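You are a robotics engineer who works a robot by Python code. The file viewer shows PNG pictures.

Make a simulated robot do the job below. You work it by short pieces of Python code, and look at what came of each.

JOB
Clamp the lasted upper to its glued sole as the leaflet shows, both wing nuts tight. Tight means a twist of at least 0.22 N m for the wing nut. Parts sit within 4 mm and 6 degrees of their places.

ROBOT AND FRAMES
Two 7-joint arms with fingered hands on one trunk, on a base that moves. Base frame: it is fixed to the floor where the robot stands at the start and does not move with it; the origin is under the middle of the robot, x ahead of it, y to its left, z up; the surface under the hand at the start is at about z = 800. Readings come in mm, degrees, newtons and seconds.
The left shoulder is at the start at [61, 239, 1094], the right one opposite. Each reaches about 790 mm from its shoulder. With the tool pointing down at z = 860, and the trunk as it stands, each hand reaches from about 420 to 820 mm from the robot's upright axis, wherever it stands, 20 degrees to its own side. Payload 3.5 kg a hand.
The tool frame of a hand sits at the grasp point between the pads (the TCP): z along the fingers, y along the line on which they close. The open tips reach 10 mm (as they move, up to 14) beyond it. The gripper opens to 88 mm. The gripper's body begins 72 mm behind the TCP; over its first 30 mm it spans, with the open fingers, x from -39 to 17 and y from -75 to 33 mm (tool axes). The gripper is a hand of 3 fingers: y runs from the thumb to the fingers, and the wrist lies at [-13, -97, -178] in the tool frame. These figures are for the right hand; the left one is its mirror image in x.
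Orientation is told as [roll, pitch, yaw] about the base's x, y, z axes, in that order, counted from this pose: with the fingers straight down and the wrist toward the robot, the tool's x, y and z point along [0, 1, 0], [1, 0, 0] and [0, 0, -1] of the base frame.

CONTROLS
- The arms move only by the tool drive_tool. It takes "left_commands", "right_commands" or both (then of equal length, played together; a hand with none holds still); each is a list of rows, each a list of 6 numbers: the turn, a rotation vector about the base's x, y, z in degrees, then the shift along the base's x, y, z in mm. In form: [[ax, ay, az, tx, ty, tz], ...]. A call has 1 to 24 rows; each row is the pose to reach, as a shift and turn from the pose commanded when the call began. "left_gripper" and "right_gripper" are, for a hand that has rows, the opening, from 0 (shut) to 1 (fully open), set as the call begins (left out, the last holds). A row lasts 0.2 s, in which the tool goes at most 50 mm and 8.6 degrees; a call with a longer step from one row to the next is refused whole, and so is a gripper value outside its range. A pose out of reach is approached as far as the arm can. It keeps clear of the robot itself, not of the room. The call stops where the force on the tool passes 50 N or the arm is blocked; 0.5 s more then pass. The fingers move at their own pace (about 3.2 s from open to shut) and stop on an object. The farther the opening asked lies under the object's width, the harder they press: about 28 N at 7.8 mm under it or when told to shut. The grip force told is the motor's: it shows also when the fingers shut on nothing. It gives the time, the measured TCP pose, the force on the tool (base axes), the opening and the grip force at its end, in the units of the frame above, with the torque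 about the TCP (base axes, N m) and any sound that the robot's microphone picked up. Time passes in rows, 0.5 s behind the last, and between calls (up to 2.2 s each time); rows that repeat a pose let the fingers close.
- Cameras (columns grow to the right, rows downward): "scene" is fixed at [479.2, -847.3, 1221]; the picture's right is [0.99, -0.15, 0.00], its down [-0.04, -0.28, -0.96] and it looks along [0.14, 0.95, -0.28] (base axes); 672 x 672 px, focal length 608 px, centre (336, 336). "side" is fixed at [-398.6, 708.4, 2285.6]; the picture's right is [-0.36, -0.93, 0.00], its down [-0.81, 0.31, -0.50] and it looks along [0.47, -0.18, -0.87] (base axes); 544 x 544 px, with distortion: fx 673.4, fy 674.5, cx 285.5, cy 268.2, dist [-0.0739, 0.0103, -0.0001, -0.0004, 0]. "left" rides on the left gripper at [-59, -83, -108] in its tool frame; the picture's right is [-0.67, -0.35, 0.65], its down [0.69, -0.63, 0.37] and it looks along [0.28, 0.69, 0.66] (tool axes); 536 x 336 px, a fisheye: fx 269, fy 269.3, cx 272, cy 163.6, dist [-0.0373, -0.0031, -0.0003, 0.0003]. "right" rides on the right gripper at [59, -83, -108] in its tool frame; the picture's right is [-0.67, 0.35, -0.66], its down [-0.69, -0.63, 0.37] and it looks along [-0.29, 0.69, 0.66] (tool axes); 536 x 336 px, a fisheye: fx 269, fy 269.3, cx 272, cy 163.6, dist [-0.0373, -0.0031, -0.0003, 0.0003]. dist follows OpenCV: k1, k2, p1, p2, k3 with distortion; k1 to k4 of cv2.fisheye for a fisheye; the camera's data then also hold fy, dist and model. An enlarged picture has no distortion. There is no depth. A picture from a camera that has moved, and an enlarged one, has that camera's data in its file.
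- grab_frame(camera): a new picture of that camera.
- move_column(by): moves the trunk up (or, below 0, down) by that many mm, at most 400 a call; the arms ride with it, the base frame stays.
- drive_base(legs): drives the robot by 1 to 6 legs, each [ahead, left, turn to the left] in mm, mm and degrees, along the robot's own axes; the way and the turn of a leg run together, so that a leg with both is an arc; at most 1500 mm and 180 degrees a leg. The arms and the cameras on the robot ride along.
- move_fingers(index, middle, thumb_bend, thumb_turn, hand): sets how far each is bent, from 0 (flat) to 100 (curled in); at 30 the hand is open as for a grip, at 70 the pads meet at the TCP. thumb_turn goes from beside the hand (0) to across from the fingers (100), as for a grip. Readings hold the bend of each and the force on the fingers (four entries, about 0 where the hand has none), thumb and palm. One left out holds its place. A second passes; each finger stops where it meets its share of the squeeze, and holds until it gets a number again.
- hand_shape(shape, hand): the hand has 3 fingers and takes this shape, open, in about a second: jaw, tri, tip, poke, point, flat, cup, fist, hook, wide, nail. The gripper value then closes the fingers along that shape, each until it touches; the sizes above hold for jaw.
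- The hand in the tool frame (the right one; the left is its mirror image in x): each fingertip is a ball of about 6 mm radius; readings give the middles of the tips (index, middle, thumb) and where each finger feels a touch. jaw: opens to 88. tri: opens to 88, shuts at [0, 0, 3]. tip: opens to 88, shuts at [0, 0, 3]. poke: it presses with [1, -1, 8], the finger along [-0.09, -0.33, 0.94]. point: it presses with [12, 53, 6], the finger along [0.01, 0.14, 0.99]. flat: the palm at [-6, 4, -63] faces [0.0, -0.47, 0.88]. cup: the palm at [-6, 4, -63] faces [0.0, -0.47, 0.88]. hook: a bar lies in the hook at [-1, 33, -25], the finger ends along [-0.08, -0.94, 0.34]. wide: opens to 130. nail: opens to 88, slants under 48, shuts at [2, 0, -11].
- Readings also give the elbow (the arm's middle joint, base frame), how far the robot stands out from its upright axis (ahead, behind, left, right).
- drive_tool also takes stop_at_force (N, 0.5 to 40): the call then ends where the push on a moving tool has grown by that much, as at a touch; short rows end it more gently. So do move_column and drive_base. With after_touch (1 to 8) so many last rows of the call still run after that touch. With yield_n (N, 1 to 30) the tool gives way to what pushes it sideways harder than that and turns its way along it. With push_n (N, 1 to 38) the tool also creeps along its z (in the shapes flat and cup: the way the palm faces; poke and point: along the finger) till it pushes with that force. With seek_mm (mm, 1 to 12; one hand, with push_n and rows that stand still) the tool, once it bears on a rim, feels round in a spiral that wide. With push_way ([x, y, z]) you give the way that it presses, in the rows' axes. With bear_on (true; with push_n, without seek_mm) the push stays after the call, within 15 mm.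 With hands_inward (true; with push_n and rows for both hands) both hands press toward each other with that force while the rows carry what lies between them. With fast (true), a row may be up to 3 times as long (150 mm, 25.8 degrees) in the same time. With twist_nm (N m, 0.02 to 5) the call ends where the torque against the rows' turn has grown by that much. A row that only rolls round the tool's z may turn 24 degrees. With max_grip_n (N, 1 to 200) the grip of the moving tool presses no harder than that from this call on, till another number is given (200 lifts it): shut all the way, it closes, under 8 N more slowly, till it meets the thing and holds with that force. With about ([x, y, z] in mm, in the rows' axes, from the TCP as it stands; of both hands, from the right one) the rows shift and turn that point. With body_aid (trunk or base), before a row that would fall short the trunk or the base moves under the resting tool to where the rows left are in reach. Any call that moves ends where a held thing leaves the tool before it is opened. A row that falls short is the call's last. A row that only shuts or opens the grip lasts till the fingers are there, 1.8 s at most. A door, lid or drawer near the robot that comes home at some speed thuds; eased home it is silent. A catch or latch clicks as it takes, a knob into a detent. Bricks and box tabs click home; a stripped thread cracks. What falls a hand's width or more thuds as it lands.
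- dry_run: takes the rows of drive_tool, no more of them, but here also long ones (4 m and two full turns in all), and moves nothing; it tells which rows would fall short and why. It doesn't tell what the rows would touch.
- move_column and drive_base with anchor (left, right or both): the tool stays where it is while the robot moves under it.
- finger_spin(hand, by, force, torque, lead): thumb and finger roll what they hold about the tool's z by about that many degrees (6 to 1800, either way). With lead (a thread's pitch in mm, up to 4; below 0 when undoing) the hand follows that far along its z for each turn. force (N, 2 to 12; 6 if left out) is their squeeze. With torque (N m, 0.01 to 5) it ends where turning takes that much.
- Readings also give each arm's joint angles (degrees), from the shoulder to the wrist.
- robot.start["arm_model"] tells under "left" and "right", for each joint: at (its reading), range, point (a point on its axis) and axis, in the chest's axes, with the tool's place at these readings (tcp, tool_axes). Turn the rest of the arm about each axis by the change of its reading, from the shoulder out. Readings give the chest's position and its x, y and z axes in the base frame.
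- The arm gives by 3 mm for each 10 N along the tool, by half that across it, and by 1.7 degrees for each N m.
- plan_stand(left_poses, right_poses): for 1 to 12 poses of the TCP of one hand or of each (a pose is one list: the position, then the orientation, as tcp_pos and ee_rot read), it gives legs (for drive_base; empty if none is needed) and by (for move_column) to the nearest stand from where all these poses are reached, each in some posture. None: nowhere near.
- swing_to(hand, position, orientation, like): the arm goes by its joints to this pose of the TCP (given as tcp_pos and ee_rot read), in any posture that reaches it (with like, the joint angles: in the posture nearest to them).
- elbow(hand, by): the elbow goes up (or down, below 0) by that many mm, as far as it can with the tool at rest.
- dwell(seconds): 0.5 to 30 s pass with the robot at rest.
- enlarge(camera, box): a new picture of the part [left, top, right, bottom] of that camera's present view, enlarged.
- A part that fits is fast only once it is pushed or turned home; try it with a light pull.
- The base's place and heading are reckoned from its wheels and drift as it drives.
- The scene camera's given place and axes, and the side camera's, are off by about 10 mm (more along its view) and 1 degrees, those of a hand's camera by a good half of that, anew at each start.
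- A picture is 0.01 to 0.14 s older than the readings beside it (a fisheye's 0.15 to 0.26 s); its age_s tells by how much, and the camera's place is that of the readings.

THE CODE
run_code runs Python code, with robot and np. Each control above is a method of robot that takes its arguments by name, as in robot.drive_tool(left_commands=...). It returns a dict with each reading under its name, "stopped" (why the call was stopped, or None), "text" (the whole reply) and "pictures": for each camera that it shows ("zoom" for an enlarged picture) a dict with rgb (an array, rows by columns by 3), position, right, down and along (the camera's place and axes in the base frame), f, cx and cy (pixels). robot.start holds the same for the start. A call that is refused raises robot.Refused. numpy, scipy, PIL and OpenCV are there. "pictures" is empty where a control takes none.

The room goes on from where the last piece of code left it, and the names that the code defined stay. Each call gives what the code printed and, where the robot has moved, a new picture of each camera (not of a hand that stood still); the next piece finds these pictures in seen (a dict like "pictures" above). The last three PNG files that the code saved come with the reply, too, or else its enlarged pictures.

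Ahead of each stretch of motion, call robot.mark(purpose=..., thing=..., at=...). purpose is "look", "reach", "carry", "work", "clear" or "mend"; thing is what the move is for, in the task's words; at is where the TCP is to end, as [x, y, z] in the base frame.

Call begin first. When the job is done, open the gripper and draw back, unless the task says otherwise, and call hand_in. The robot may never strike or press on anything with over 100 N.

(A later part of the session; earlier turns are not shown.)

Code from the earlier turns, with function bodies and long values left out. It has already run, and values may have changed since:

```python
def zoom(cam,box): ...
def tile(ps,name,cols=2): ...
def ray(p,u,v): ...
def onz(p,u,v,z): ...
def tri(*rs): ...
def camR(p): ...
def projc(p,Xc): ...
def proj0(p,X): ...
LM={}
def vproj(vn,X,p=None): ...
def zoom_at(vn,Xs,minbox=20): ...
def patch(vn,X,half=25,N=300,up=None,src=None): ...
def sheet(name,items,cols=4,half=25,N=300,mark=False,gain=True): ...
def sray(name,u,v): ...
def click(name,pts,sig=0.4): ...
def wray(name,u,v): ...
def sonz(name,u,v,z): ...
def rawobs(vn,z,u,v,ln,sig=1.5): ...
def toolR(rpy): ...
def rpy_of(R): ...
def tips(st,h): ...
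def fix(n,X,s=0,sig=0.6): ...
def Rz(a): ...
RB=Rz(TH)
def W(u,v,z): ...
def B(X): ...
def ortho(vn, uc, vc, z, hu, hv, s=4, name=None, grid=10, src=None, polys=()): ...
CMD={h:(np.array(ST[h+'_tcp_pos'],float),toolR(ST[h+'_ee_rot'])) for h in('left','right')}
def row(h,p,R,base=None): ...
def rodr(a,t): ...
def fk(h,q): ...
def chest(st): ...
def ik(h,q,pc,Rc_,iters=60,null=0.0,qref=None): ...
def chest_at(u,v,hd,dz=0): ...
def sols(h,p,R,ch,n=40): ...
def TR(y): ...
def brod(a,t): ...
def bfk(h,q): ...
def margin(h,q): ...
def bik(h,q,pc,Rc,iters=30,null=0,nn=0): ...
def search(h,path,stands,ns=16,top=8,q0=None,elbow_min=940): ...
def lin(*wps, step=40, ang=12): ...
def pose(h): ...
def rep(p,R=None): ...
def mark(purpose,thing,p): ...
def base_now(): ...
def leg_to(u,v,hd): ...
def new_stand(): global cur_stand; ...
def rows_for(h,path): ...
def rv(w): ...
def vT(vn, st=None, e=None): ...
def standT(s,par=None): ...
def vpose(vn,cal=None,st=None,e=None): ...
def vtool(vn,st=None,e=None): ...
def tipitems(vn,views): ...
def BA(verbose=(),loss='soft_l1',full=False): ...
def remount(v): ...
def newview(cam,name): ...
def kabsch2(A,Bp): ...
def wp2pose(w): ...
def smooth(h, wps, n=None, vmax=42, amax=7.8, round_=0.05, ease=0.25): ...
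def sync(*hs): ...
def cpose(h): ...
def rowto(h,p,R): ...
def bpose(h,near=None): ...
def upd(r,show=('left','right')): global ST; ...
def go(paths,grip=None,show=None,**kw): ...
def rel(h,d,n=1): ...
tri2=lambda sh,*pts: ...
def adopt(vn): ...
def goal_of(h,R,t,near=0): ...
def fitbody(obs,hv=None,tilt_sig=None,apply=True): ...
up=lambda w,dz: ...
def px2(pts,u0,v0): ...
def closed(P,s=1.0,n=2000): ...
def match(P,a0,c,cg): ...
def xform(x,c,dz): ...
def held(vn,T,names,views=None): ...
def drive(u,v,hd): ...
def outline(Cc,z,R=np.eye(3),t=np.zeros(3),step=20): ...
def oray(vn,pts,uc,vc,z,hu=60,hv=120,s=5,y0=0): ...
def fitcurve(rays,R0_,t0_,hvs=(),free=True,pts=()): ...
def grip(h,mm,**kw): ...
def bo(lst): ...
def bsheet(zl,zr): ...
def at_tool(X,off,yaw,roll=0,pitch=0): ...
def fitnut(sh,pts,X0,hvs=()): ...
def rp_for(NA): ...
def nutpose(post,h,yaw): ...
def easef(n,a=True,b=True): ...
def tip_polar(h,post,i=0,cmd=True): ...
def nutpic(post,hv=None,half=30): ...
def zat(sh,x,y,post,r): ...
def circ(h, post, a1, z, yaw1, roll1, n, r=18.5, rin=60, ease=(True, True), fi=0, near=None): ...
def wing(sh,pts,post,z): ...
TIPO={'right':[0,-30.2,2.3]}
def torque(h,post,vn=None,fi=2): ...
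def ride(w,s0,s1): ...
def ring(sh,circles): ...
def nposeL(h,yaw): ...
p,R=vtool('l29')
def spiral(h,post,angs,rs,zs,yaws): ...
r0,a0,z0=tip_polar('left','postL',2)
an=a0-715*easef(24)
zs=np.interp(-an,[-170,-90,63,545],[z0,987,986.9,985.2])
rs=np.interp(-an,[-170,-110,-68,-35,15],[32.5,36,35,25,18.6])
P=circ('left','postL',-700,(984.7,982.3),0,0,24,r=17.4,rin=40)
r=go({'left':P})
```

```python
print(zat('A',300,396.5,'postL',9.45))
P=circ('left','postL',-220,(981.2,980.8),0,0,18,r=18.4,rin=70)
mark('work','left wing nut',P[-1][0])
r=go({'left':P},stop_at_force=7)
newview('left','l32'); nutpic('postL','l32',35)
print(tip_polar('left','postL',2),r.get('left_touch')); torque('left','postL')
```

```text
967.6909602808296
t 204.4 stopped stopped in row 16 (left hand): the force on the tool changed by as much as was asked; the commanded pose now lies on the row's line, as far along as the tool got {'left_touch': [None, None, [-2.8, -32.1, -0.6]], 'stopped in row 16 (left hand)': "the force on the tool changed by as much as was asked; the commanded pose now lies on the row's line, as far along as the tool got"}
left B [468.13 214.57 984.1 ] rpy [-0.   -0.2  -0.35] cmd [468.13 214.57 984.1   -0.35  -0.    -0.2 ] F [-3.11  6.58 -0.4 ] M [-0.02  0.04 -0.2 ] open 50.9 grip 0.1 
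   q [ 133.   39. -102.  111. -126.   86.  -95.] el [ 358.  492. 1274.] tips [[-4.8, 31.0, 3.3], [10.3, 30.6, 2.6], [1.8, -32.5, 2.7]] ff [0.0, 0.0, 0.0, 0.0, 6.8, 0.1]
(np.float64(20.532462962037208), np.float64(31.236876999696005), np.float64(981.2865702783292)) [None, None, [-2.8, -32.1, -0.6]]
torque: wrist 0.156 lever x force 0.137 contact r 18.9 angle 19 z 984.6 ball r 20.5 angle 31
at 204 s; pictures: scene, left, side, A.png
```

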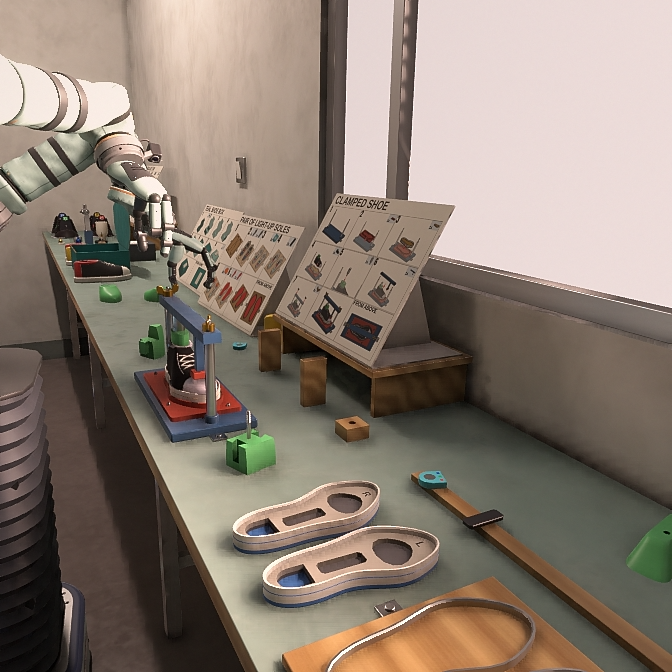

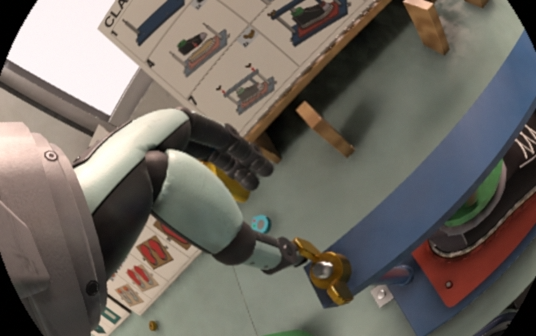

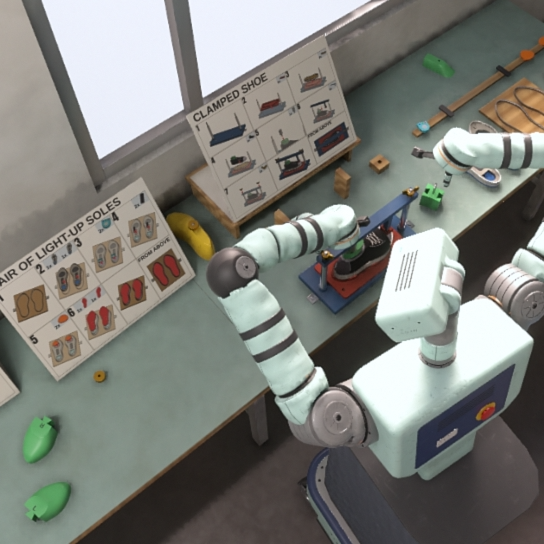

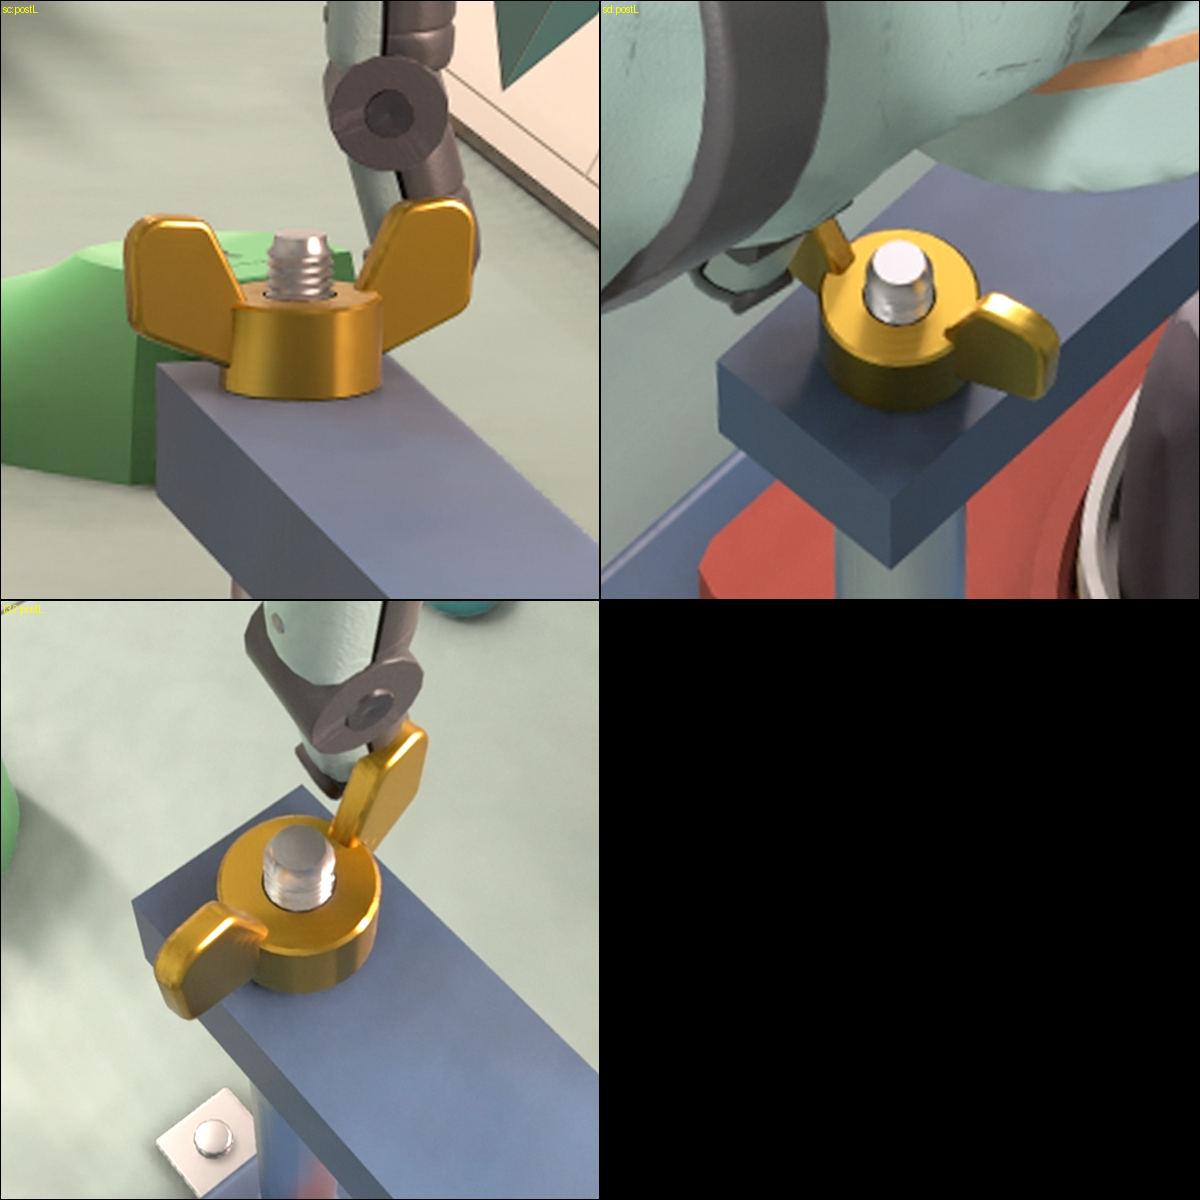

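```python
print(wing('A',[(394,737),(190,925)],'postL',987.0)[0])
P=rel('left',(9.0*np.cos(np.radians(-88)),9.0*np.sin(np.radians(-88)),0),9)
mark('work','left wing nut',P[-1][0])
r=go({'left':P},stop_at_force=11.5)
newview('left','l33'); nutpic('postL','l33',35)
torque('left','postL'); print([l for l in r['text'].split('\n') if 'sound' in l or 'hear' in l])
```

```text
7.885132881473346
t 206.7 stopped None {'left_touch': [None, None, [-2.1, -32.8, -3.1]]}
left B [468.84 209.2  982.4 ] rpy [-0.1   0.   -0.65] cmd [468.45 205.57 984.1   -0.35  -0.    -0.2 ] F [-4.34 15.26 -0.7 ] M [-0.07  0.   -0.49] open 49.2 grip 0.1 
   q [ 133.   38. -102.  110. -125.   85.  -96.] el [ 359.  484. 1273.] tips [[-4.8, 31.0, 3.3], [10.3, 30.6, 2.6], [1.6, -32.3, 1.5]] ff [0.0, 0.0, 0.1, 0.1, 14.4, 0.1]
torque: wrist 0.299 lever x force 0.28 contact r 18.0 angle 5 z 985.5 ball r 19.2 angle 16
[]
at 207 s; pictures: scene, left, side, A.png
```

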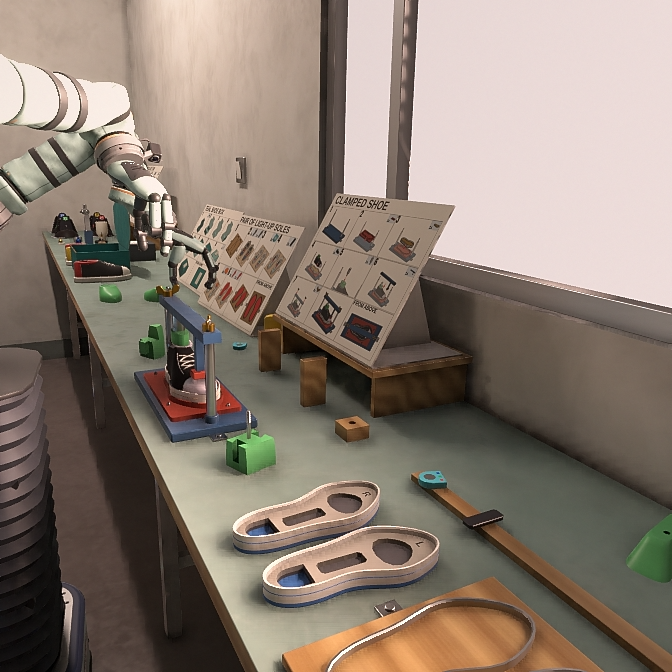

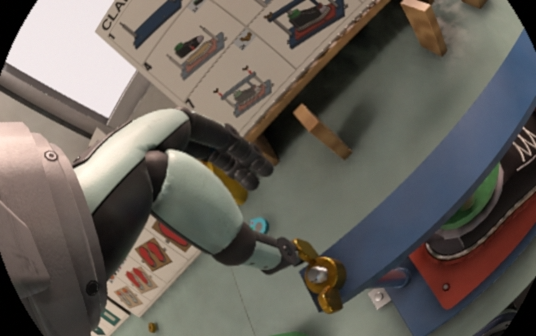

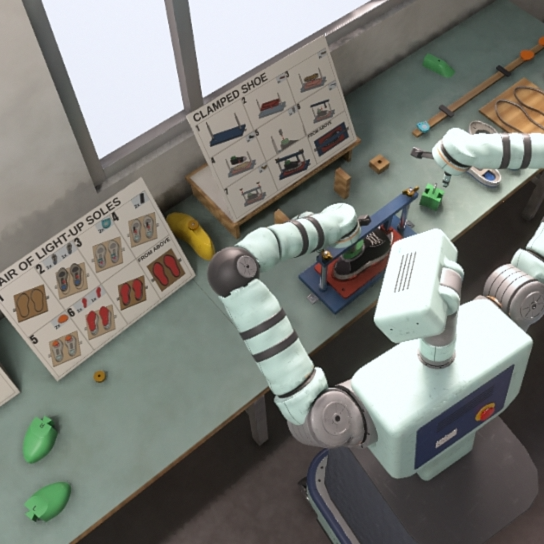

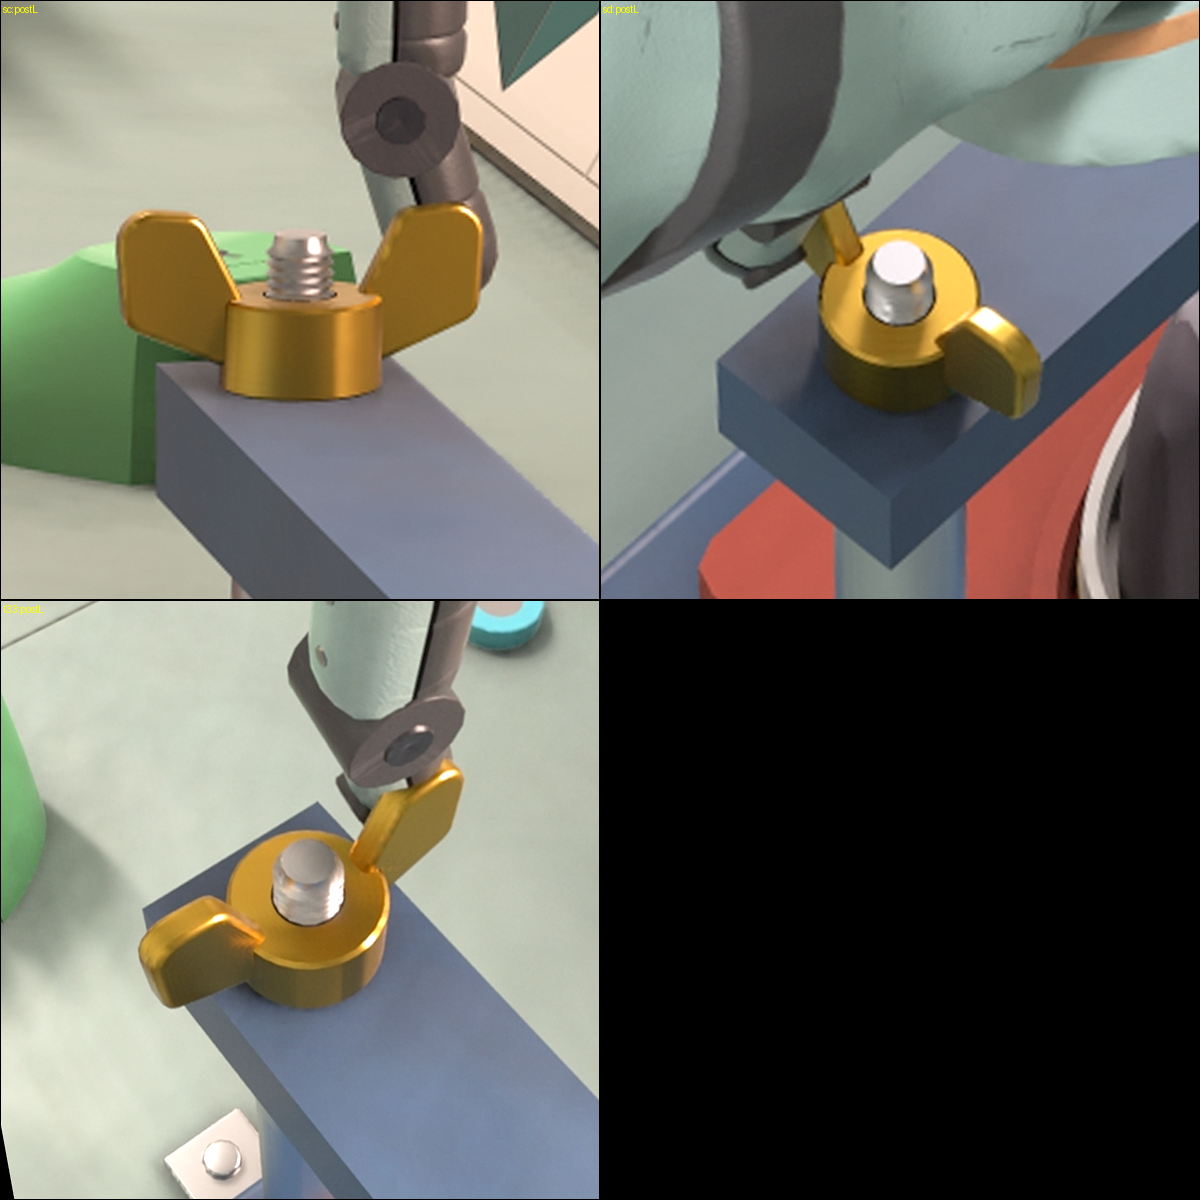

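```python
P=rel('left',(-0.2,-1.8,0),2)
r=go({'left':P},stop_at_force=5)
newview('left','l34'); nutpic('postL','l34',35)
torque('left','postL'); print([l for l in r['text'].split('\n') if 'sound' in l or 'hear' in l])
```

```text
t 207.6 stopped None {'left_touch': [None, None, [-2.0, -33.3, -2.8]]}
left B [469.51 208.11 982.1 ] rpy [-0.1  -0.1  -0.85] cmd [468.25 203.77 984.1   -0.35  -0.    -0.2 ] F [-4.63 17.17  1.1 ] M [-0.06  0.02 -0.56] open 49.4 grip 0.1 
   q [ 133.   38. -102.  109. -125.   85.  -96.] el [ 360.  484. 1274.] tips [[-4.8, 31.0, 3.3], [10.3, 30.6, 2.6], [2.1, -31.1, 1.9]] ff [0.0, 0.1, 0.0, 0.0, 16.7, 0.0]
torque: wrist 0.333 lever x force 0.314 contact r 18.1 angle 2 z 984.8 ball r 20.9 angle 13
[]
at 208 s; pictures: scene, side, A.png
```

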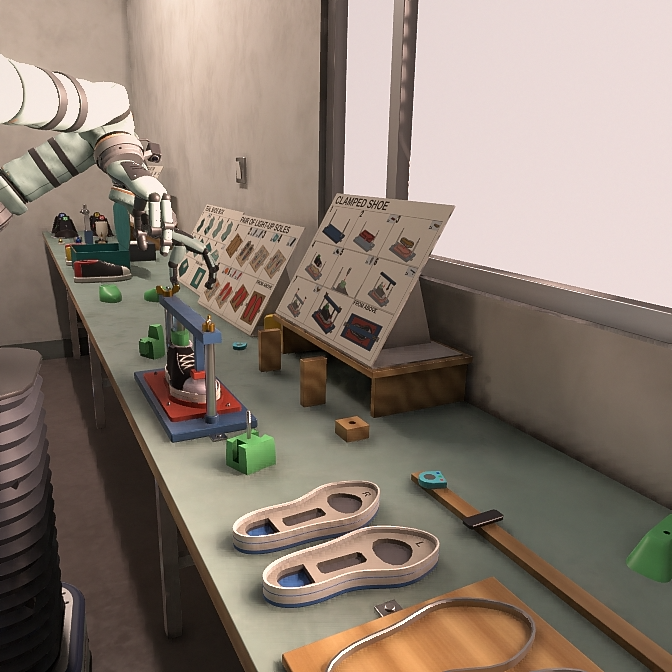

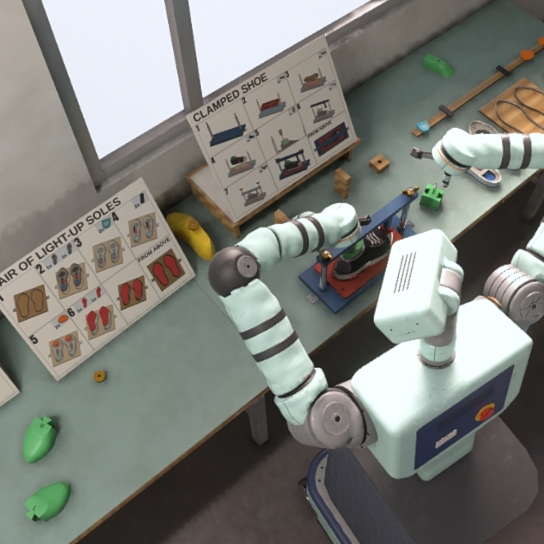

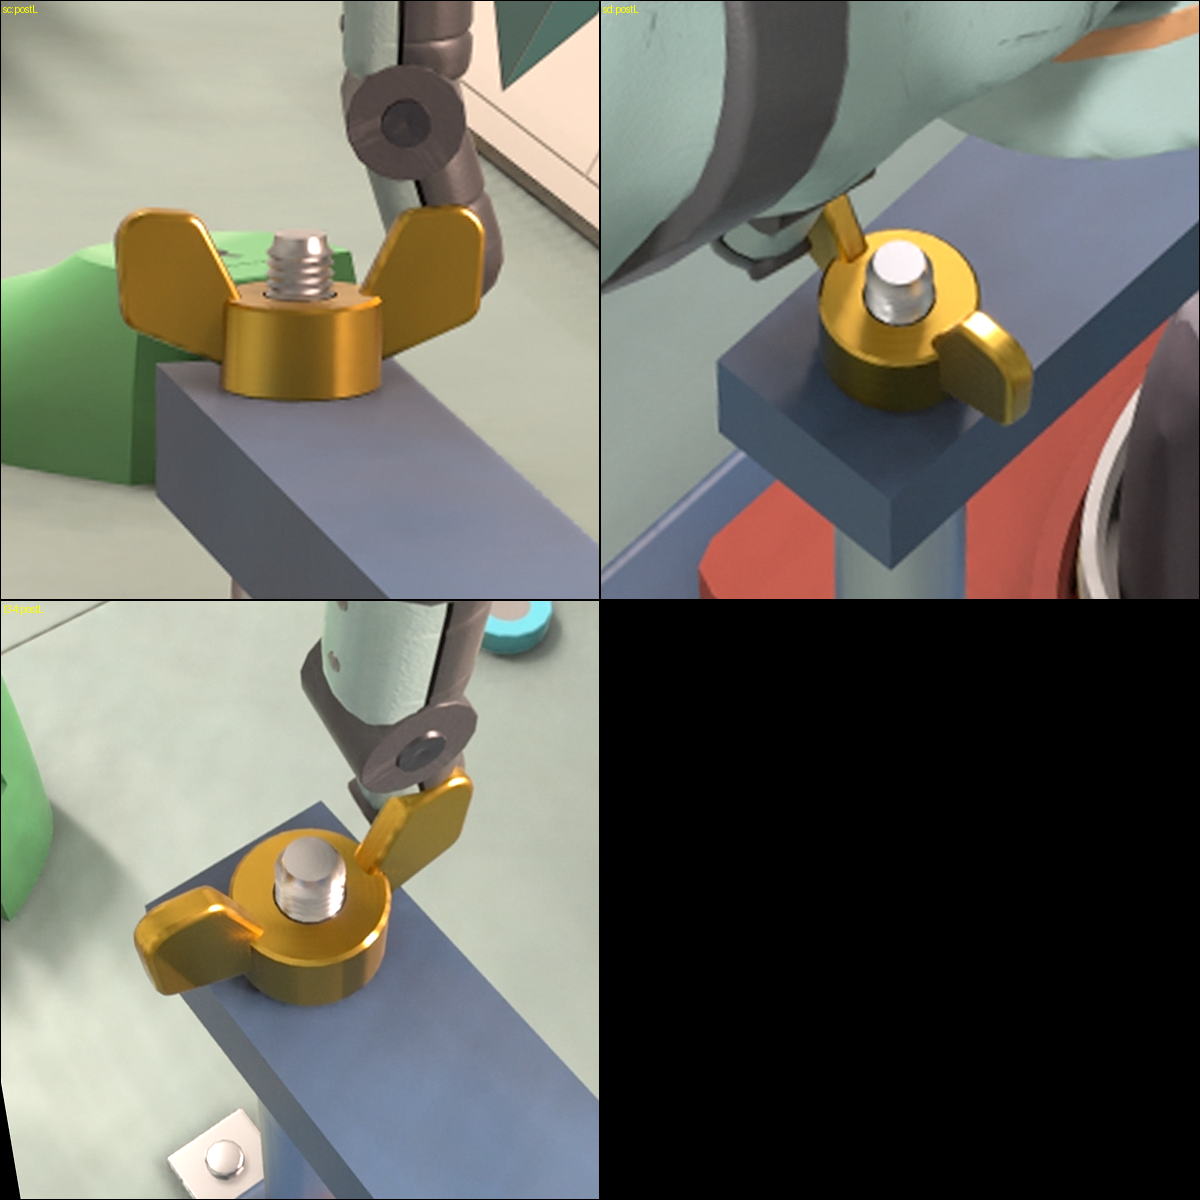

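```python
w=bpose('left')
P1=[wp2pose(w+np.r_[d,0,0,0]) for d in [(0,6,0),(0,14,1),(0,22,10),(-2,34,28),(-6,50,46)]]
save=CMD['left']; CMD['left']=P1[-1]; P2=smooth('left',[(410,440,1085,15)]); CMD['left']=save
d=robot.dry_run(left_commands=rows_for('left',P1+P2)); print(d['text'][:100])
if d['text'].startswith('every row'):
    mark('clear','left wing nut',P2[-1][0])
    r=go({'left':P1},show=())
    if not r['stopped']: r=go({'left':P2},grip={'left':1.0})
    newview('left','l35'); newview('right','r47')
    Xc=W(418,68,890)
    sheet('A',[('sc','all',Xc),('sd','all',Xc),('l35','all',Xc),('r47','all',Xc)],half=190,N=700,cols=2)
    sheet('B',[('sc','postL'),('sd','postL'),('sc','postR'),('sd','postR')],half=40,N=450,cols=2)
```

```text
every row is in reach
left fingertips at the last pose, as now bent (base frame): [[271.0, 559.0, 10
t 209.3 stopped None {}
t 211.7 stopped None {}
left B [ 411.09  436.66 1082.5 ] rpy [ 0.1  -0.1  15.25] cmd [ 410.  440. 1085.   15.    0.    0.] F [-0.28  0.73 -0.8 ] M [-0.01 -0.01 -0.01] open 79.8 grip 0.1 
   q [ 152.   84. -107.  138. -120.  103. -111.] el [ 238.  698. 1296.] tips [[-4.4, 49.6, 2.0], [10.7, 50.4, 2.6], [-0.1, -50.5, 1.1]] ff [0.0, 0.1, 0.0, 0.0, 0.1, 0.1]
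at 214 s; pictures: scene, left, side, A.png, B.png
```

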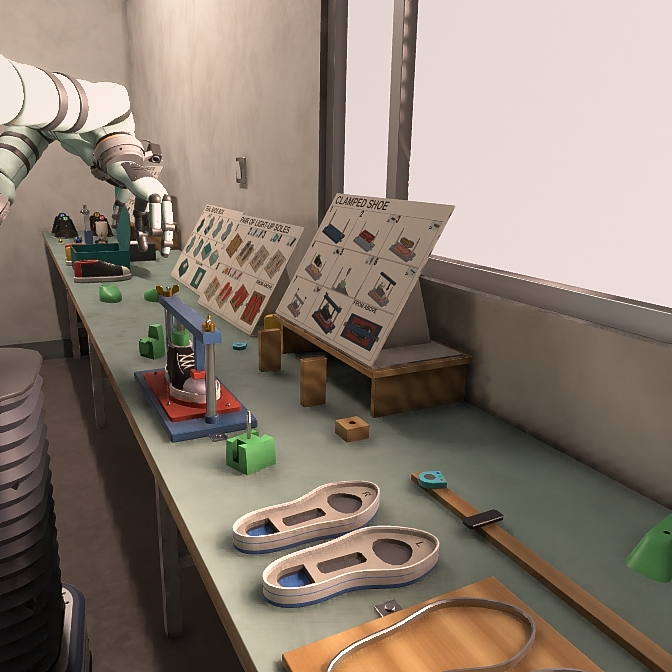

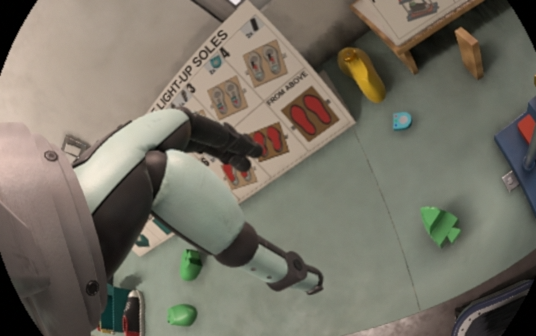

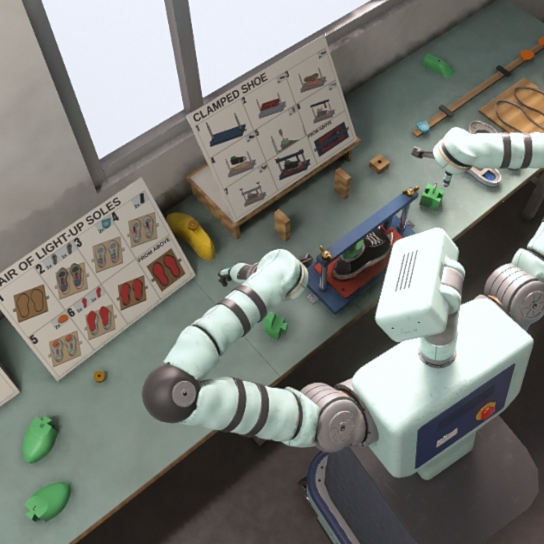

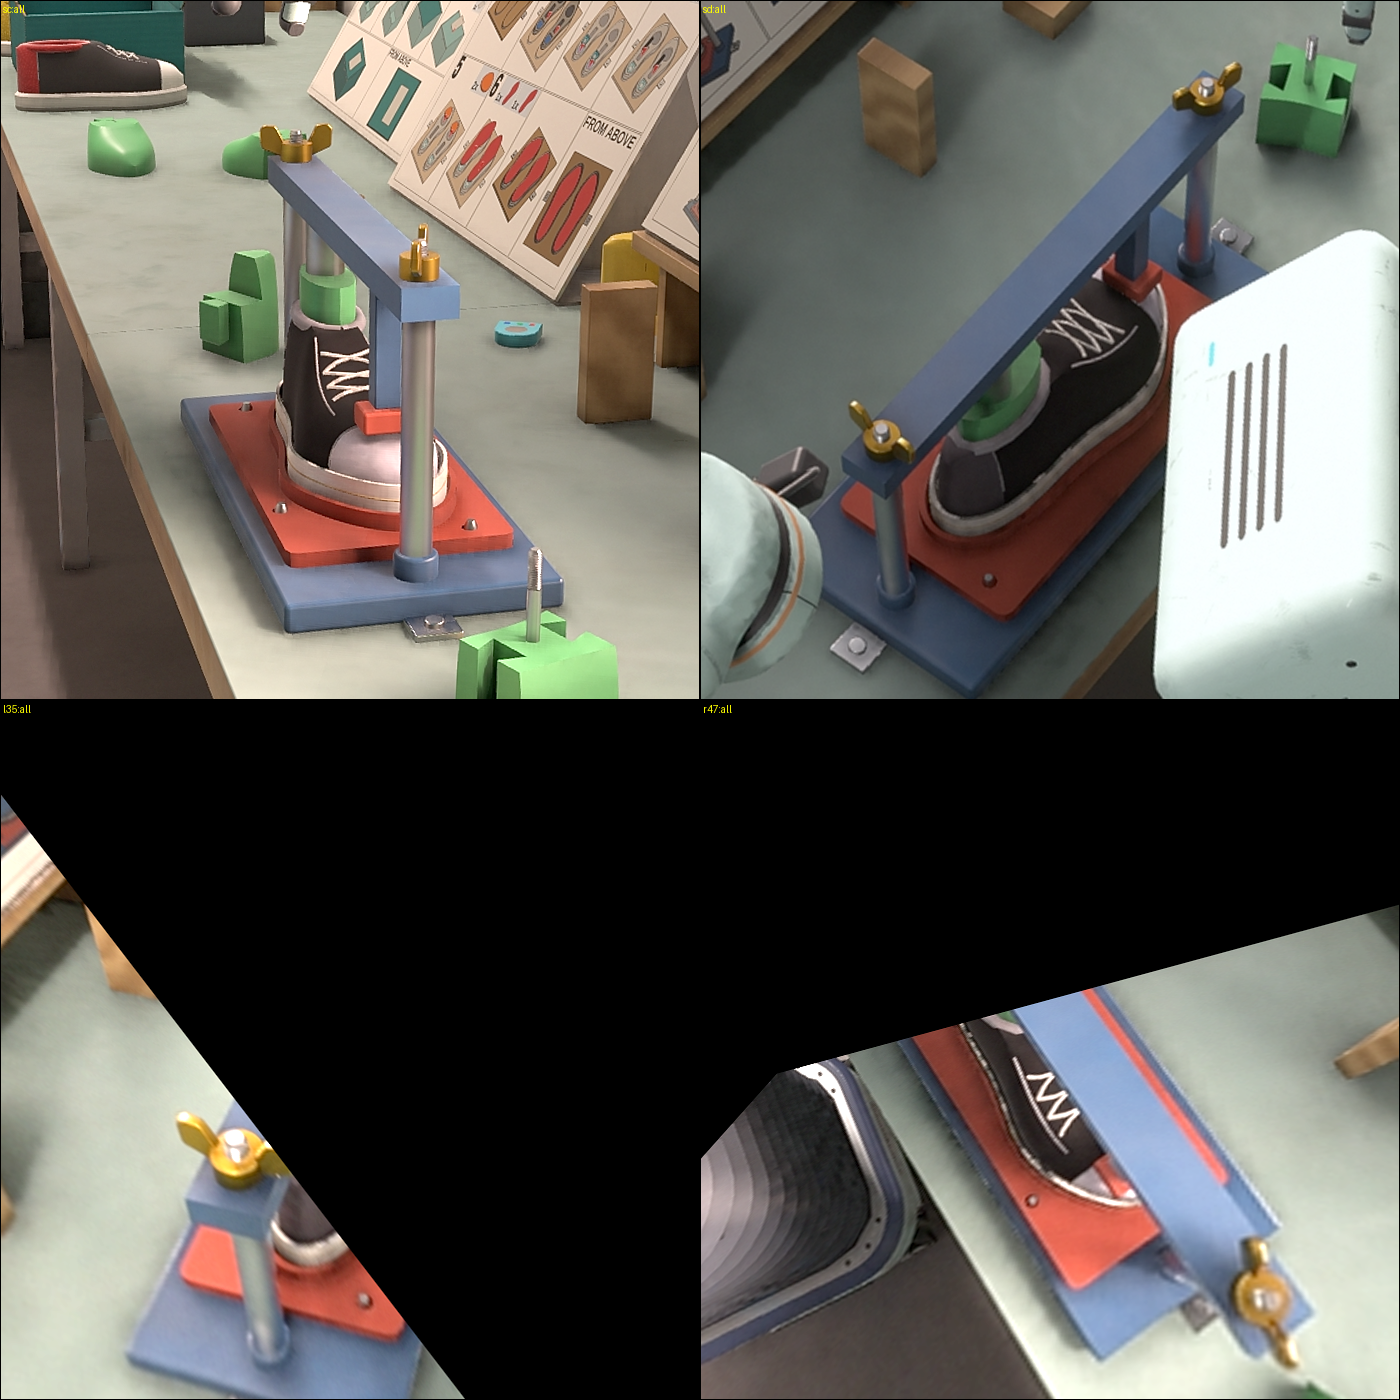

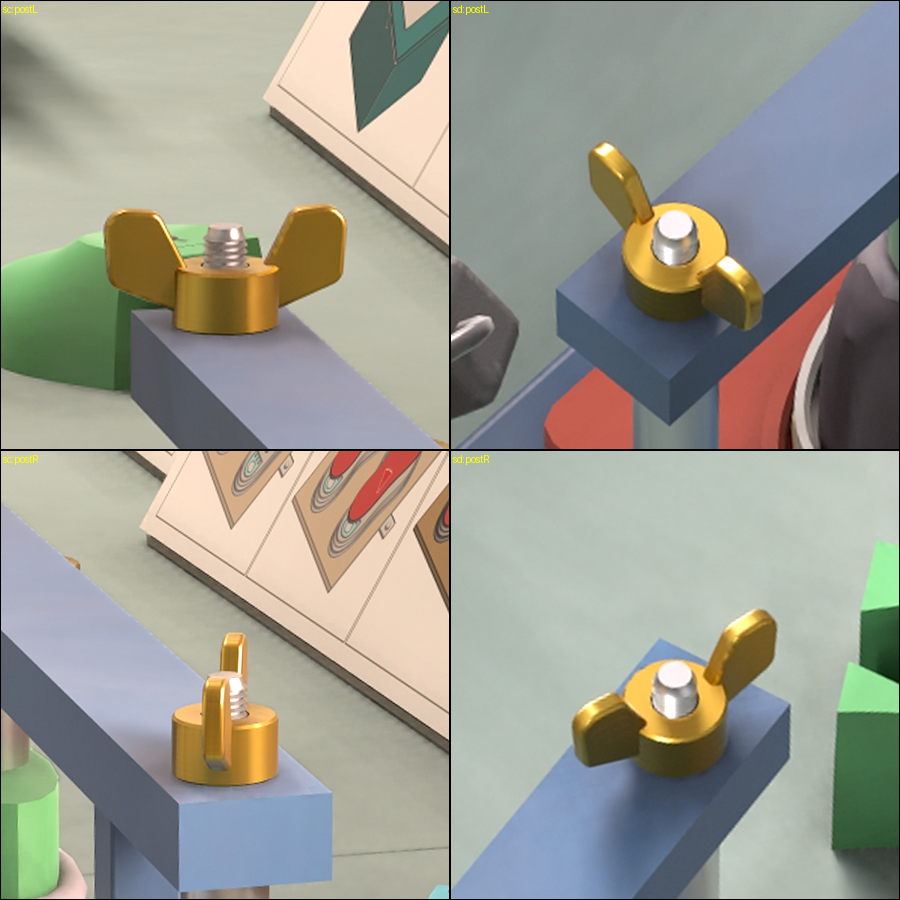

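```python
a=zoom('side',(180,30,370,225)); b=zoom('side',(280,160,440,320))
tile([a,b],'A.png',2)
s=robot.start['pictures']
tile([s['scene'],seen['scene'],s['side'],seen['side']],'B.png',2)
```

```text
at 216 s; pictures: A.png, B.png
```

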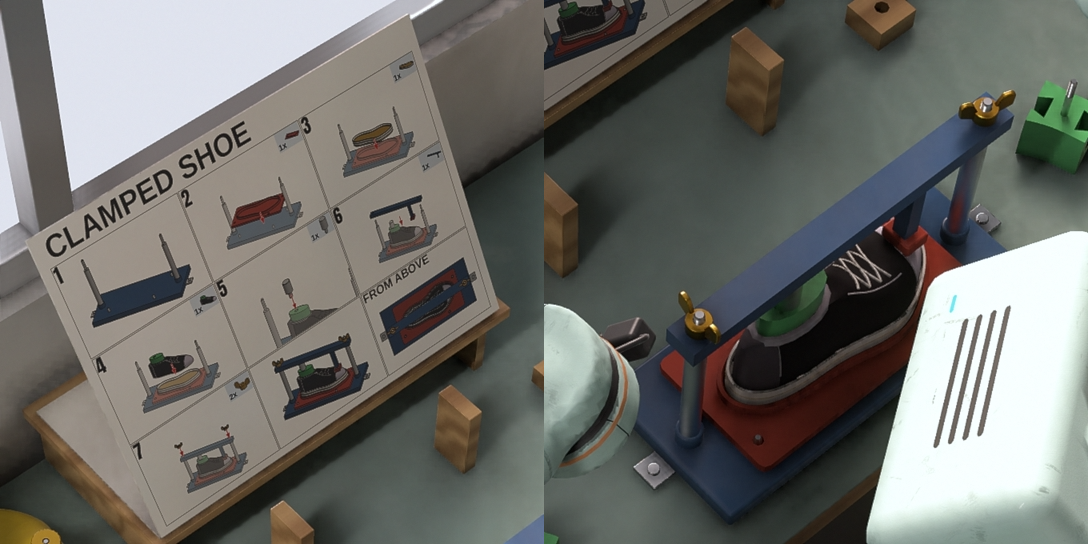

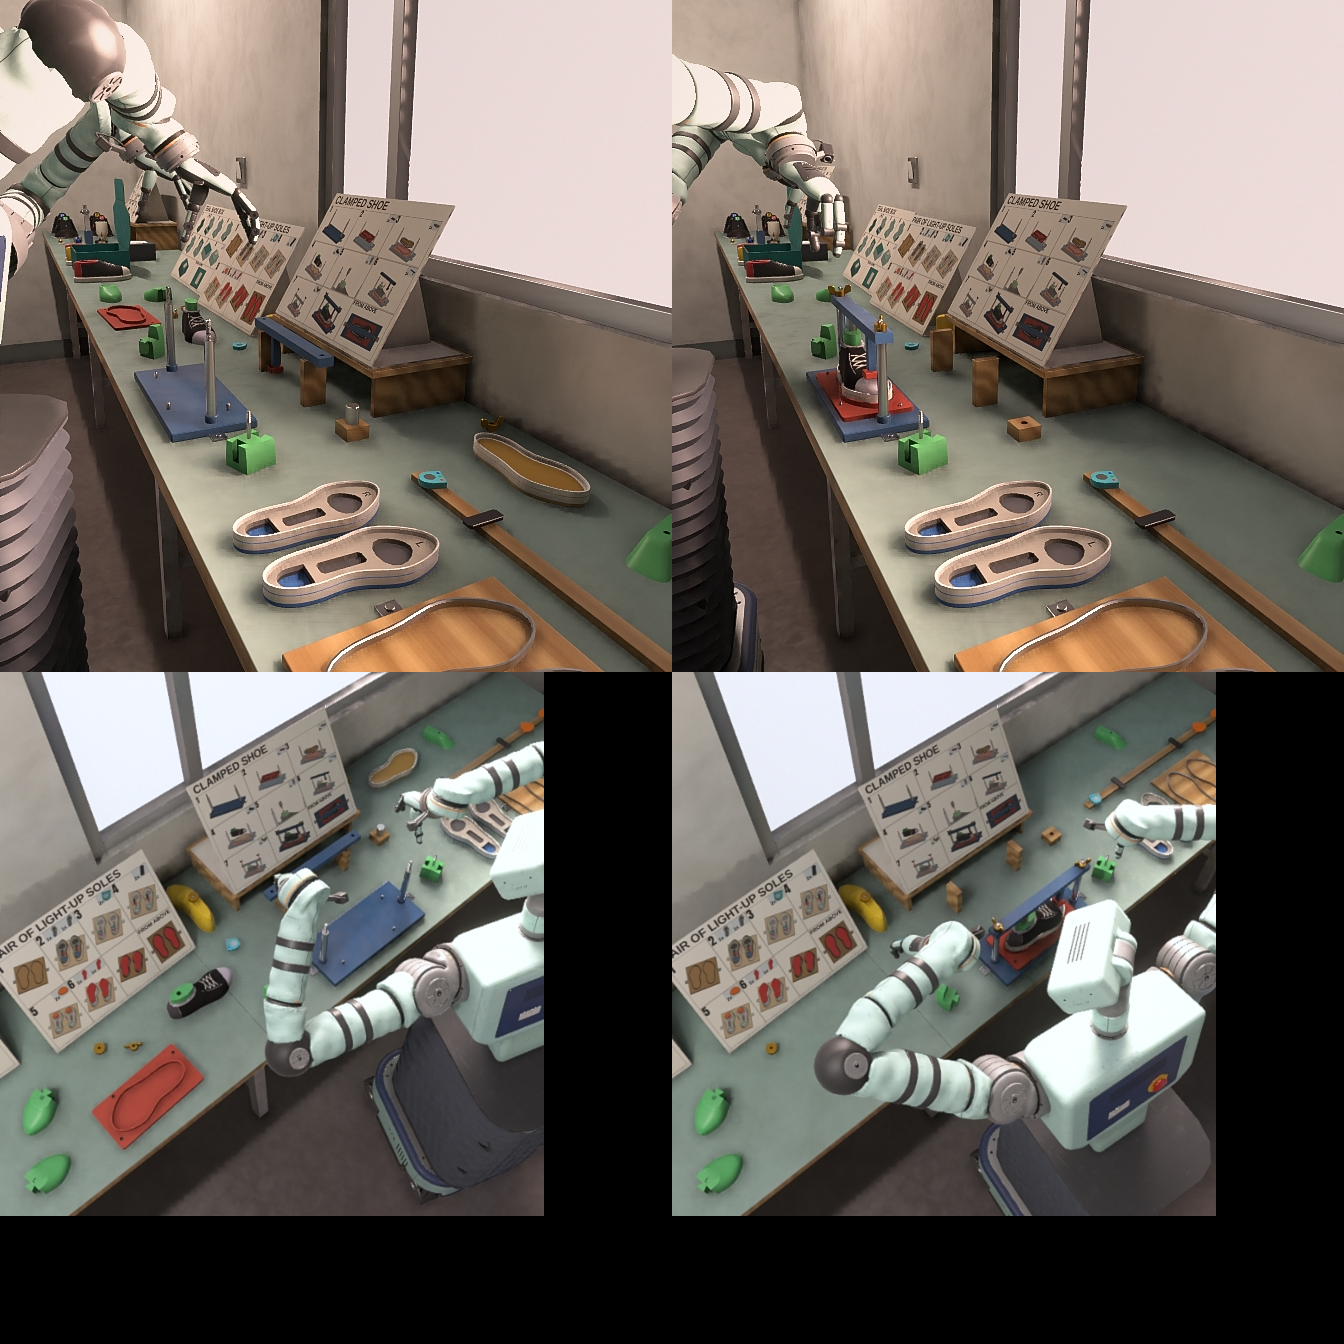

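Request:
hand_in()

```text
Handed in.
```

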